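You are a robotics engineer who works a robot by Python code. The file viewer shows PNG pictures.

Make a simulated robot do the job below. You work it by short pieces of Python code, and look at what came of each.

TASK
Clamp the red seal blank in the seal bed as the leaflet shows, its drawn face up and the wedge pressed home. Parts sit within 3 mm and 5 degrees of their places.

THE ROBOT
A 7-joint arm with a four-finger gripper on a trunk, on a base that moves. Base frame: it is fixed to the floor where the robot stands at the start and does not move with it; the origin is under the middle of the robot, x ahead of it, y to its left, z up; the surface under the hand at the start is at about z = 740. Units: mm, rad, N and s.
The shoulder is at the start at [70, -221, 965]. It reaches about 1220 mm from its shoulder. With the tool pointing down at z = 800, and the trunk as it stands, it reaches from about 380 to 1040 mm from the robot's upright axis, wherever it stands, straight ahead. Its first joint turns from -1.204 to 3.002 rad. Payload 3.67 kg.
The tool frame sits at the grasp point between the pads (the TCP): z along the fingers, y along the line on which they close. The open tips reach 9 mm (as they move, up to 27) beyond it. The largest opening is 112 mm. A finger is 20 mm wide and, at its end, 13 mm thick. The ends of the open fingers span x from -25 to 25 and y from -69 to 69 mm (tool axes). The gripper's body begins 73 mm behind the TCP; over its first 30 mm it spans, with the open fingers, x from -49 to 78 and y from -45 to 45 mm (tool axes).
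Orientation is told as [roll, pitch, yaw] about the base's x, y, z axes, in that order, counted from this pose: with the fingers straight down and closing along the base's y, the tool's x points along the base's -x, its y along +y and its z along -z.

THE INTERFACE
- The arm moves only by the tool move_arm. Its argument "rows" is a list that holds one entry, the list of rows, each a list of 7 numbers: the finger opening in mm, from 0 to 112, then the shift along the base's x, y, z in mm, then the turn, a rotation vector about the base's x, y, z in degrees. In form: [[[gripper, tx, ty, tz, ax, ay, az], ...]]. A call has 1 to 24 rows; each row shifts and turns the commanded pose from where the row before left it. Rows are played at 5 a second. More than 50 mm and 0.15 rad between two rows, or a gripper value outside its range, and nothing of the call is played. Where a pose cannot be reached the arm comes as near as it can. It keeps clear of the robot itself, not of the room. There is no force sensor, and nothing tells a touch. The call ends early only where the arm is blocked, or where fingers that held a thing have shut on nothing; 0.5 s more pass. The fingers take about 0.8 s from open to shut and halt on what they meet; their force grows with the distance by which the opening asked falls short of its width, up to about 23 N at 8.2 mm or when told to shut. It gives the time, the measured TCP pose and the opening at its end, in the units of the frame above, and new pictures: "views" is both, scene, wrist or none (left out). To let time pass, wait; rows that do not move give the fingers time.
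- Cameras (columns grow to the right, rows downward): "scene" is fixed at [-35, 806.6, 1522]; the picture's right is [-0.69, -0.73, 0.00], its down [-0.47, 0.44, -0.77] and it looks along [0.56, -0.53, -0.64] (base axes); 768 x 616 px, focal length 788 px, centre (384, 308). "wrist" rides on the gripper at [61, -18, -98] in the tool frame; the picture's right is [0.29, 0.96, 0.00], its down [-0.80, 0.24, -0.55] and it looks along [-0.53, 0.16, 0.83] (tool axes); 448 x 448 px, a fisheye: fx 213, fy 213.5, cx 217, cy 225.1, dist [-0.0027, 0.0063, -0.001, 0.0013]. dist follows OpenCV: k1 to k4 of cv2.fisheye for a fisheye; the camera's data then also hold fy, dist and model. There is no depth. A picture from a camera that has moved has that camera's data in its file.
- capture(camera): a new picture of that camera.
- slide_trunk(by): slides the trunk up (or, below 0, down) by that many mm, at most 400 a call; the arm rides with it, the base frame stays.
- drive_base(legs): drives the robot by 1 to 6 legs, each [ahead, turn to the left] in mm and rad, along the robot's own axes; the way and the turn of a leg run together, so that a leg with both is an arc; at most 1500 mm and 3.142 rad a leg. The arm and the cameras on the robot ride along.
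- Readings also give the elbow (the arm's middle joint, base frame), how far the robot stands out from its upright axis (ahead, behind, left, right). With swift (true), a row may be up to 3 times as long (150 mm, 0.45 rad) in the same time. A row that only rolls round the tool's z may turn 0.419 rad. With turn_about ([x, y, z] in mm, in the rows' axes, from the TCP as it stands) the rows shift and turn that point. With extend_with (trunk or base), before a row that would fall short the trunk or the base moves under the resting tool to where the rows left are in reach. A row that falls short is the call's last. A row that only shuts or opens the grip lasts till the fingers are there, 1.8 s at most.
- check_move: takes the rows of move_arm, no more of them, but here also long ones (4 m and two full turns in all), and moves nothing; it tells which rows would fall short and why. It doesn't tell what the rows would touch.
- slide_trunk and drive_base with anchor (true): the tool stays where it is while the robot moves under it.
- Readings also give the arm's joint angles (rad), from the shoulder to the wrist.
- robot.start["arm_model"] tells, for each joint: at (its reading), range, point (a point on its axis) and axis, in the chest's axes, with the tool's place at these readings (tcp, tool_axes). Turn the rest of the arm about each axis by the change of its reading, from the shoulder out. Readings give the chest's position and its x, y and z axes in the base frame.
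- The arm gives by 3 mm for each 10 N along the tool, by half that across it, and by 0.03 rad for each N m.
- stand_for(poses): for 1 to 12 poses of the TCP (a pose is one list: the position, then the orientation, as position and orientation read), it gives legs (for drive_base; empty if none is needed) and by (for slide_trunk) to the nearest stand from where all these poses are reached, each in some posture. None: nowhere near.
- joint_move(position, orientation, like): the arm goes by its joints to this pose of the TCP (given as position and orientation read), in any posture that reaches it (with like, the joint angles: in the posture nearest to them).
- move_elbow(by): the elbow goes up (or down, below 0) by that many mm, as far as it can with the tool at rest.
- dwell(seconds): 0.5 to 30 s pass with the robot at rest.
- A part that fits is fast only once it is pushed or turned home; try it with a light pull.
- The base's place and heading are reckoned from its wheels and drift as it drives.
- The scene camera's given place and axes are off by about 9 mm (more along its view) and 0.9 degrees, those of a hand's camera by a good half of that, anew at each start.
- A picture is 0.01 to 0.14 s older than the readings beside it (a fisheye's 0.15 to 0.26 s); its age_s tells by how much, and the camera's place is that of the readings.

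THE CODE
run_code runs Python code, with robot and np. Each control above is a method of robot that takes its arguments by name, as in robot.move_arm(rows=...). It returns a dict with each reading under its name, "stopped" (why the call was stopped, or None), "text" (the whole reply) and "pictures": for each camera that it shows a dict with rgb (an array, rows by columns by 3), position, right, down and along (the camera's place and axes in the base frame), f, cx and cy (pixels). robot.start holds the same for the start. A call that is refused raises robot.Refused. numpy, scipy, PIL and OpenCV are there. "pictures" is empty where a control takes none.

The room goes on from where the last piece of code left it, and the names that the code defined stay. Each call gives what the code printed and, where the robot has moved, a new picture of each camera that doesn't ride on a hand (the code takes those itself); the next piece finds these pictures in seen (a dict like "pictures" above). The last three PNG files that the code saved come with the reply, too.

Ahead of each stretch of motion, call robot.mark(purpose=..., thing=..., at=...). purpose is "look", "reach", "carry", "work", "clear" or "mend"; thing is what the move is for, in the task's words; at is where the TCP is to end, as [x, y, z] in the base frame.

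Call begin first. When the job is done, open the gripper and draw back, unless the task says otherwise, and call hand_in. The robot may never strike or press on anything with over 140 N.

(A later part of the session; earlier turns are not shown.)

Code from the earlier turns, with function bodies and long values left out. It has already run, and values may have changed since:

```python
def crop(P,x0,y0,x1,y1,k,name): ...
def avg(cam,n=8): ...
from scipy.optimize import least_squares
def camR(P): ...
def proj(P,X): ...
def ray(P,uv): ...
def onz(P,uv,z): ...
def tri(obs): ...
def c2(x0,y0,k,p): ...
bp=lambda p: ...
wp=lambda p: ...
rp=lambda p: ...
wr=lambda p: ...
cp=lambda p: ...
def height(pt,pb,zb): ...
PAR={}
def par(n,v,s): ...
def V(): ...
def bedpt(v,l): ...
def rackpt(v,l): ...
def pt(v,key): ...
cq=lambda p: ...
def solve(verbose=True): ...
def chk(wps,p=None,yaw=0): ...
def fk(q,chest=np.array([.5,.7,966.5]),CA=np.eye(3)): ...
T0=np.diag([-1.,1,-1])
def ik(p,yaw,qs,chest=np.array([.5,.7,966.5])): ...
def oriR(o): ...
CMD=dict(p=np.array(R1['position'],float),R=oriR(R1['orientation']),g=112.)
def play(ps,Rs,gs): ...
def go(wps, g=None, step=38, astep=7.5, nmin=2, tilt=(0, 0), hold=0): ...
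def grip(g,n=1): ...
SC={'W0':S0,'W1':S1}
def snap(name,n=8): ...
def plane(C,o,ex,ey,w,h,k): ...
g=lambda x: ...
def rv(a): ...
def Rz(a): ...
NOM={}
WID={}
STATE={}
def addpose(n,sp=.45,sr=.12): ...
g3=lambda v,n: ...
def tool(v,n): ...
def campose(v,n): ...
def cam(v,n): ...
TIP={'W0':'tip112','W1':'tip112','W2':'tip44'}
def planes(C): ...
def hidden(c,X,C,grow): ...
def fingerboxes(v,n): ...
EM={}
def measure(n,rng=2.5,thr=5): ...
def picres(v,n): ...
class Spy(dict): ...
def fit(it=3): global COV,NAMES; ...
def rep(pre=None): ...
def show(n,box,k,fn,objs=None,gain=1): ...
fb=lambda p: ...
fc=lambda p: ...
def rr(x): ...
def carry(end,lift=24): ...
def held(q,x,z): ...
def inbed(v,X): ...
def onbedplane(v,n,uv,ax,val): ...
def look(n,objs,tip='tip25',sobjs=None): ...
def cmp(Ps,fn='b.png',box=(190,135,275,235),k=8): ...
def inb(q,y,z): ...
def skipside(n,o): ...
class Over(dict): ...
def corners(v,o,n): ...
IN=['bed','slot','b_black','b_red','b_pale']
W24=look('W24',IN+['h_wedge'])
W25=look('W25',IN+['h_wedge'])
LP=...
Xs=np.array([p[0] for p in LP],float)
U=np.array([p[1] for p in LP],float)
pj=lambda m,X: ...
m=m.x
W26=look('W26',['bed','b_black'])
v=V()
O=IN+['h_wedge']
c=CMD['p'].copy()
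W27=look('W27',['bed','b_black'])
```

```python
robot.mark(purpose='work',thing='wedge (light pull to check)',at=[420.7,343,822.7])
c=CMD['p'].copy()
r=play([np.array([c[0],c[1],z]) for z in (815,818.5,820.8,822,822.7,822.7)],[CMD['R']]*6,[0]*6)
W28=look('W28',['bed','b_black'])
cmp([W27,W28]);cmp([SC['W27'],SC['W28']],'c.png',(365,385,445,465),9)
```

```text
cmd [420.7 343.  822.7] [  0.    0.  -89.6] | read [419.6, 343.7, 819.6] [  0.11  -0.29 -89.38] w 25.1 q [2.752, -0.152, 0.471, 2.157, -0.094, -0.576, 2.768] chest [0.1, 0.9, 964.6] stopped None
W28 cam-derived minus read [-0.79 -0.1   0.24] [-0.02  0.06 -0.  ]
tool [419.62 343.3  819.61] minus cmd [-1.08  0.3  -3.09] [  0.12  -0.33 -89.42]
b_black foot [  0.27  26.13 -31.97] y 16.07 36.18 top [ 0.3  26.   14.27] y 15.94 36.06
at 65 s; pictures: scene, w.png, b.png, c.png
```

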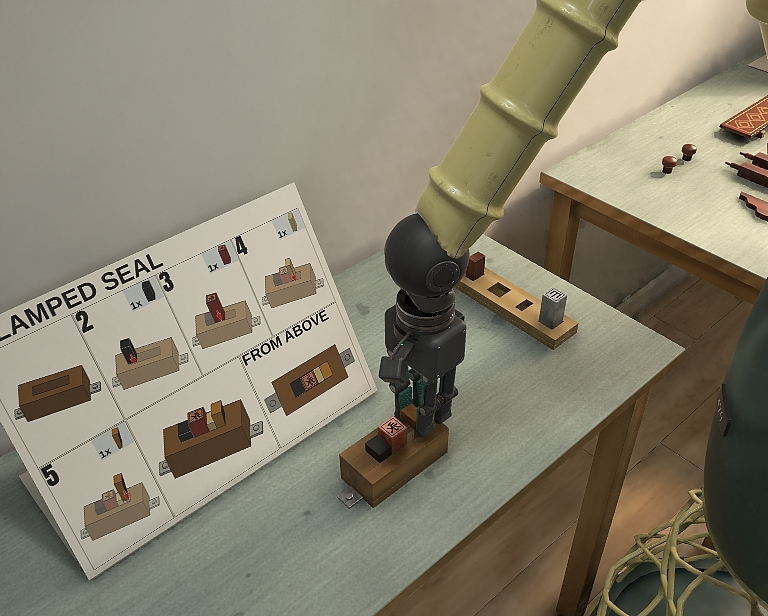

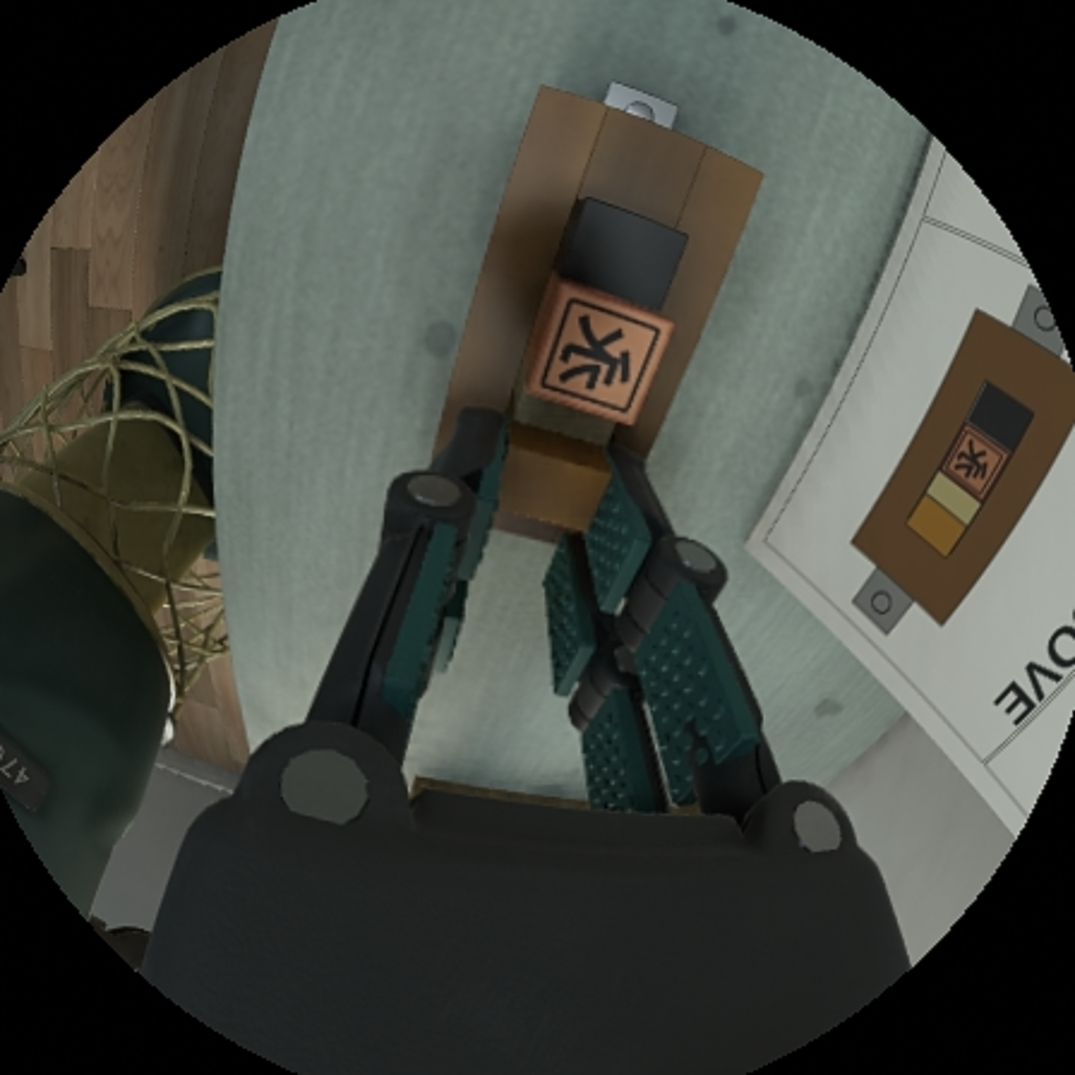

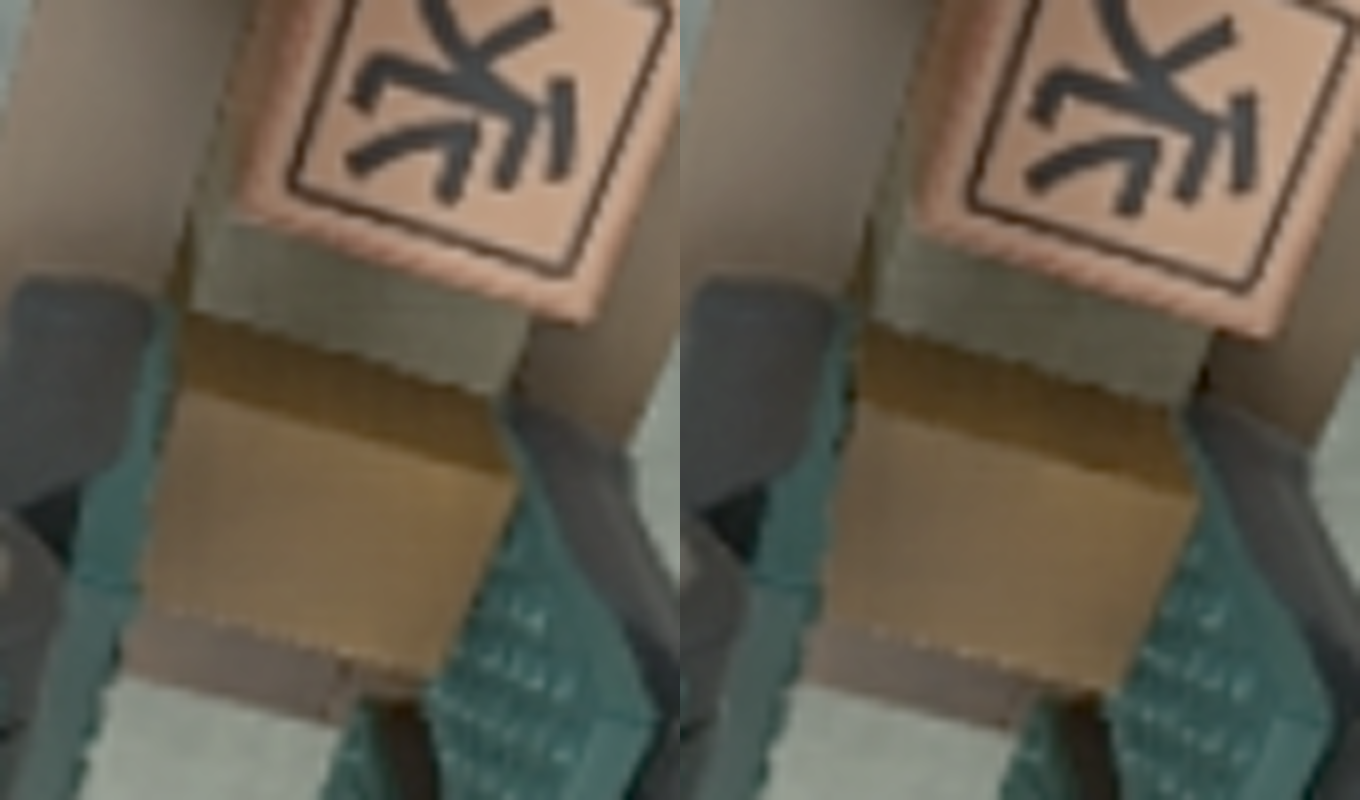

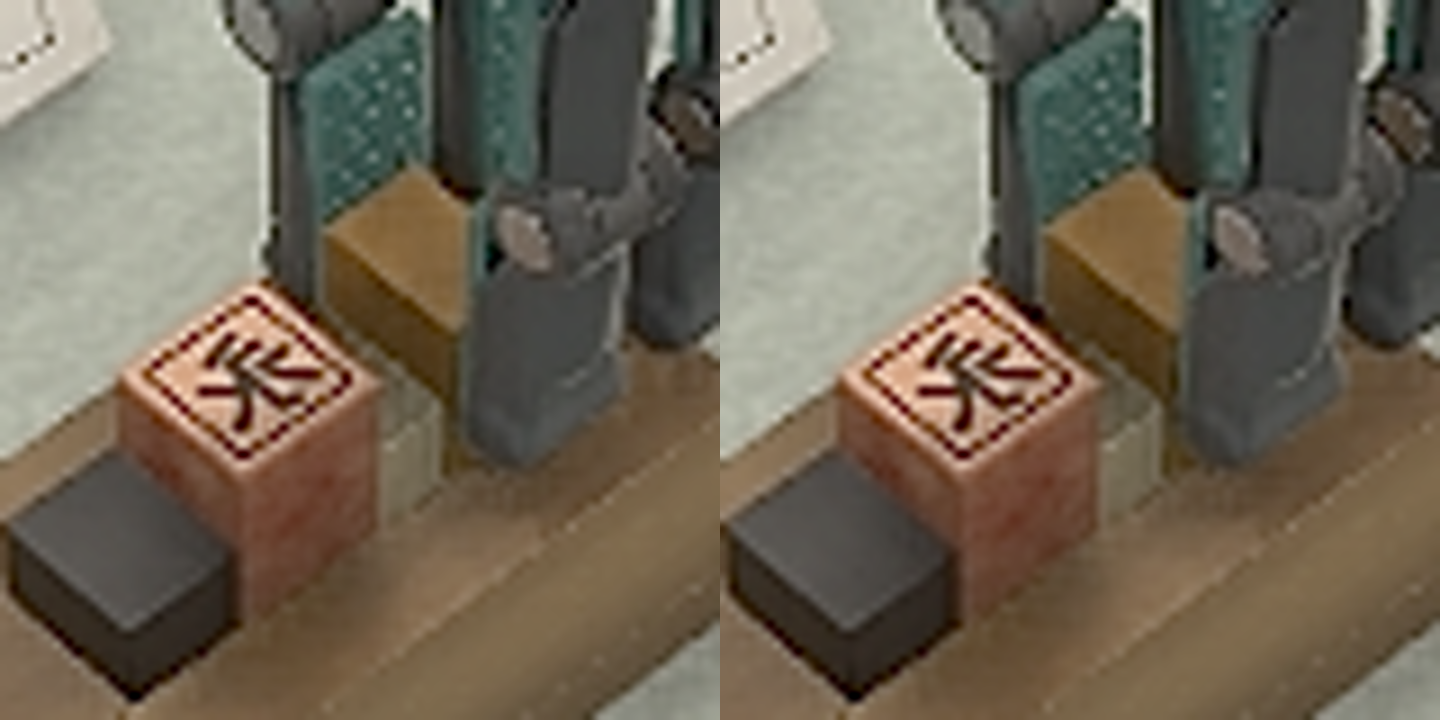

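```python
robot.mark(purpose='clear',thing='wedge',at=[430,270,960])
c=CMD['p'].copy();P_=lambda z,dy=0:np.array([c[0],c[1]+dy,z])
r=play([P_(819.5),P_(819.3),P_(819.3),P_(824),P_(838,-.5),P_(858,-2)],[CMD['R']]*6,[0,60,60,60,60,60])
inb('wedge',-29.5,28);PAR['b_wedger1'][2]=1.5;skipside('W29','b_wedge');par('tip60',24,.5)
W29=look('W29',IN+['b_wedge'],'tip60')
r=go([(423,322,905,-89.6),(430,270,960,-89.6)],g=80)
S30=avg('scene',10);SC['W30']=S30;NOM['W30']=(CMD['p'],CMD['R']@T0);WID['W30']=80;TIP['W30']='tip60'
for i in range(3): par(f'W30p{i}',0,1);par(f'W30r{i}',0,.2)
STATE['S30']=IN+['b_wedge']
for n in EM:
    if n not in('W29','S29'): EM[n]=[e for e in EM[n] if e[0][:2]!='b_']
for rg in (1.5,1.2):
    for n in ('W29','S29','S30'): measure(n,rg,3)
    fit(2)
v=V()
for o in ('b_black','b_red','b_pale','b_wedge'):
    C=inbed(v,corners(v,o,'W29'));print(o,'top',C[4:].mean(0),'y',C[4:,1].min().round(1),C[4:,1].max().round(1),'rot',g3(v,o+'r'))
show('W29',(165,40,325,240),6,'a.png',gain=1.3);crop(S30,325,385,465,520,8,'c.png')
```

```text
cmd [420.7 341.  858. ] [  0.    0.  -89.6] | read [420.8, 340.8, 857.9] [  0.    -0.23 -89.38] w 60.1 q [2.808, -0.117, 0.482, 2.145, -0.094, -0.653, 2.765] chest [0.3, 0.5, 964.2] stopped None
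W29 cam-derived minus read [1.21 0.56 0.5 ] [ 0.08 -0.02 -0.12]
tool [420.96 341.81 858.05] minus cmd [0.26 0.81 0.05] [  0.03  -0.25 -89.41]
b_black foot [  0.26  26.13 -31.97] y 16.07 36.19 top [ 0.3  26.   14.26] y 15.94 36.05
b_red foot [ -0.88   4.33 -31.59] y -7.87 16.53 top [-0.48  3.9  28.88] y -8.3 16.1
b_pale foot [  0.21 -14.9  -31.75] y -20.81 -8.99 top [  0.22 -14.9   14.71] y -20.81 -8.99
b_wedge foot [ -0.12 -26.55 -24.63] y -31.51 -21.59 top [ -0.12 -30.03  28.29] y -38.45 -21.6
cmd [430. 270. 960.] [  0.    0.  -89.6] | read [430.0, 270.7, 961.7] [  0.17   0.06 -89.38] w 80.0 q [2.96, 0.127, 0.511, 2.199, -0.265, -0.862, 2.864] chest [-0.2, 0.6, 964.5] stopped None
b_black top [ 0.27 26.27 14.45] y 16.5 36.0 rot [ 0.02 -0.12  0.08]
b_red top [-0.1   3.47 28.23] y -8.9 15.8 rot [-0.08  0.05 -0.58]
b_pale top [  0.35 -14.88  14.65] y -20.8 -8.9 rot [ 0.03  0.04 -0.38]
b_wedge top [ -0.   -30.08  28.2 ] y -38.5 -21.6 rot [ 0.04 -0.18  0.24]
at 68 s; pictures: scene, w.png, a.png, c.png
```

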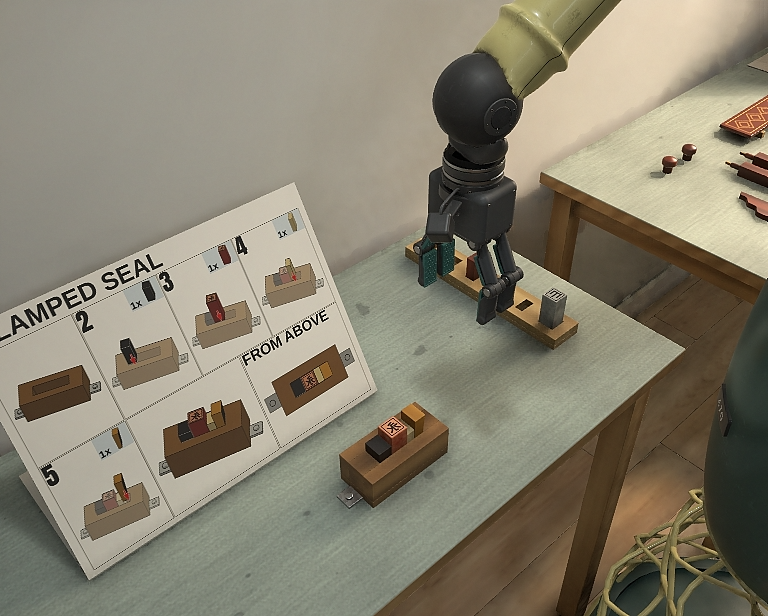

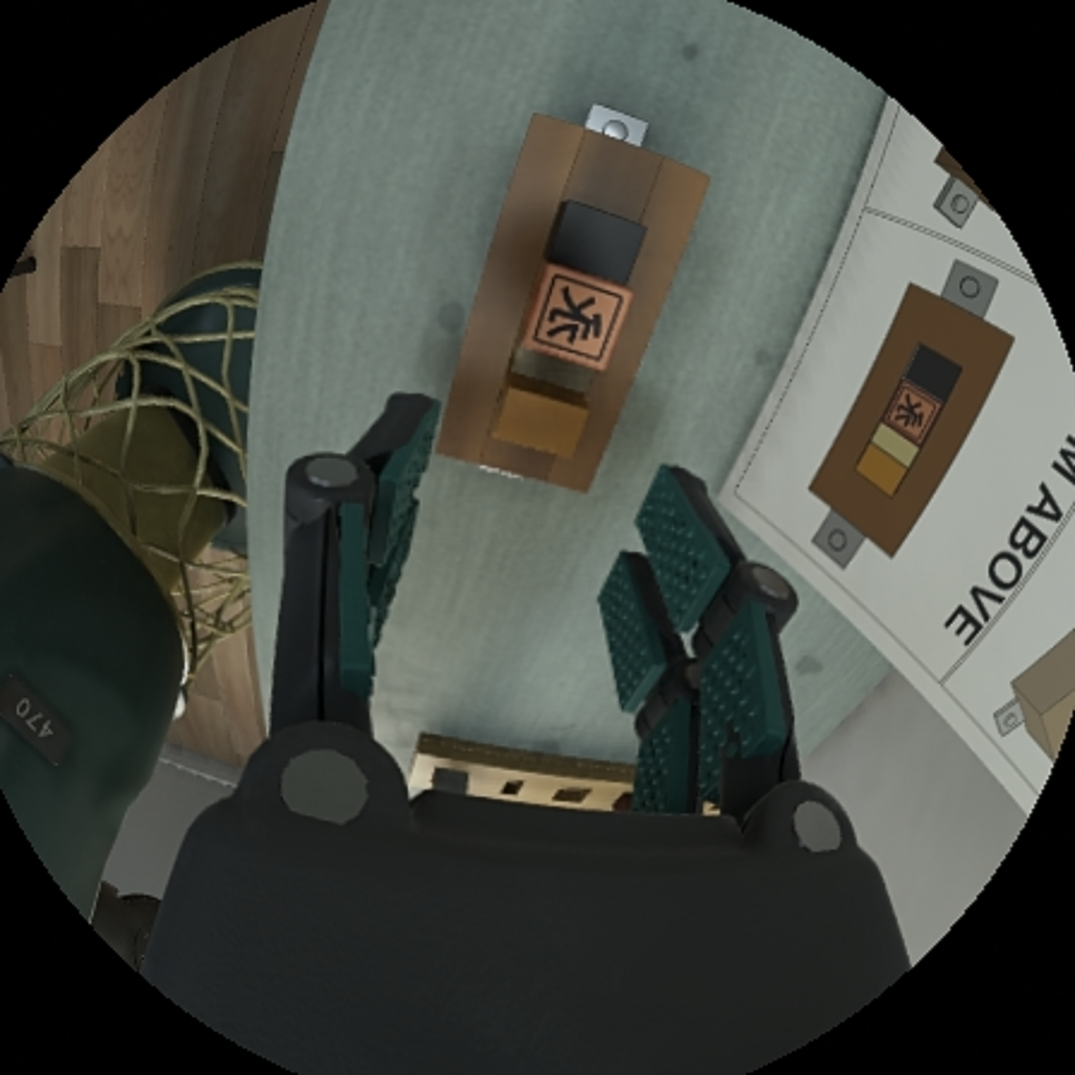

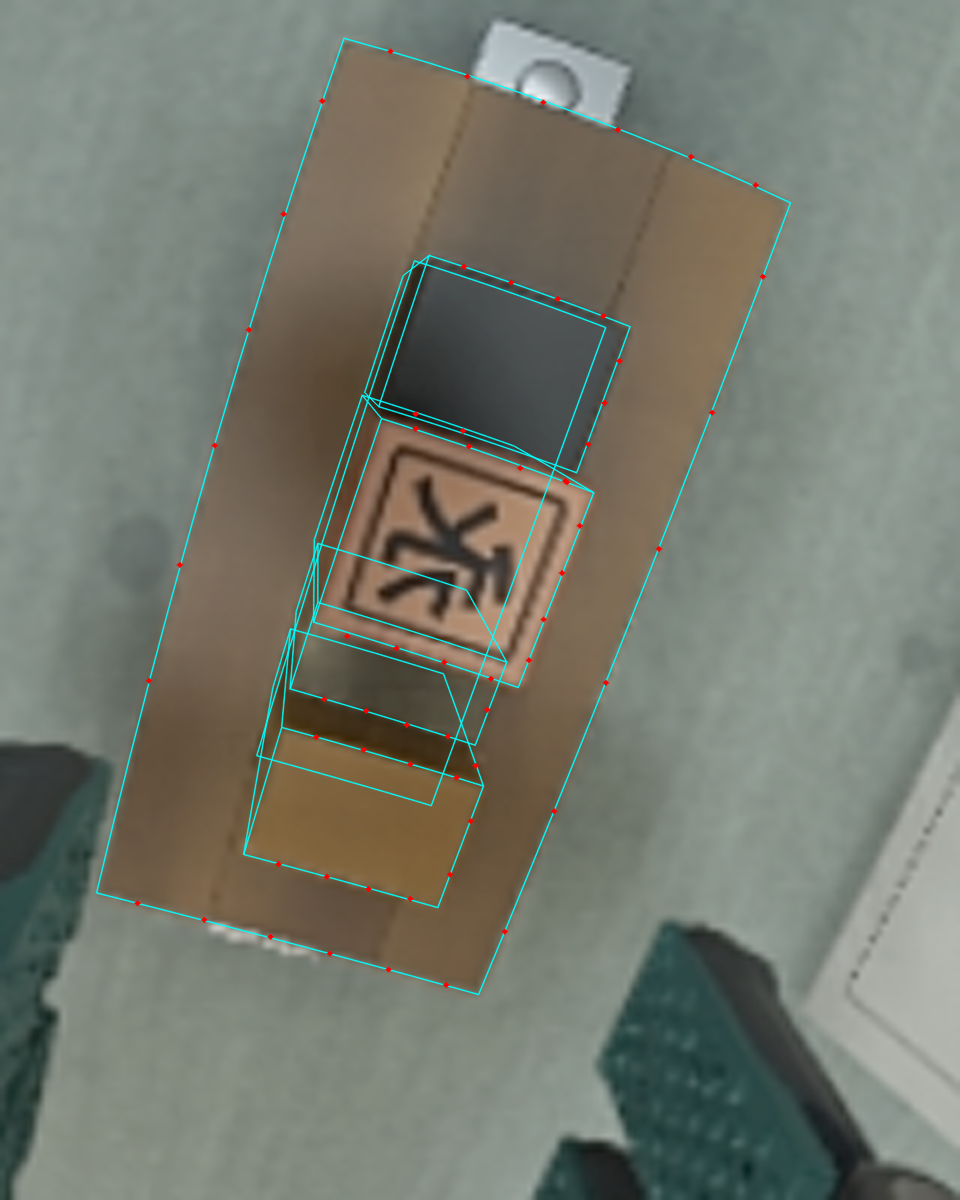

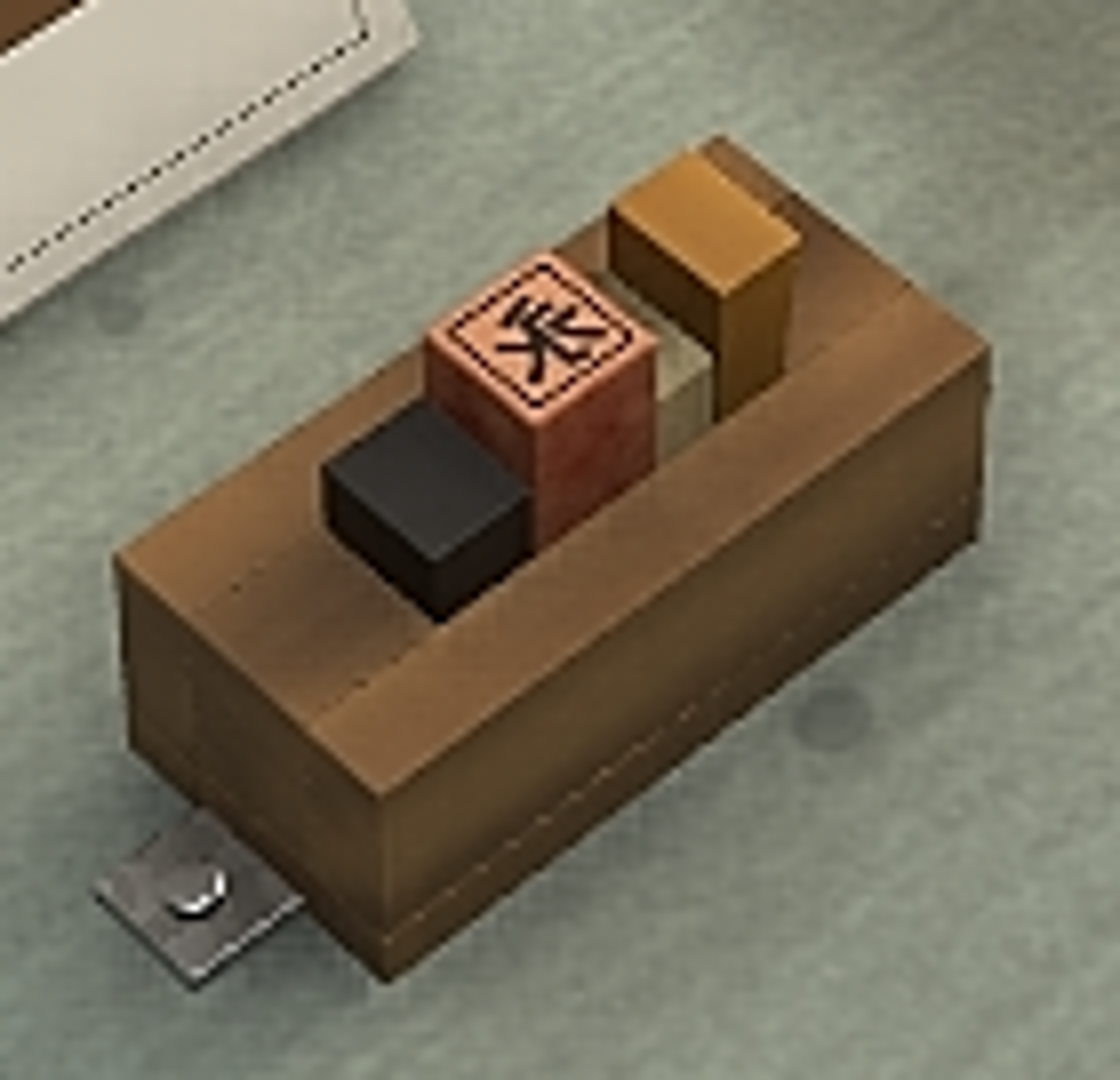

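Request:
hand_in()

```text
Handed in.
```

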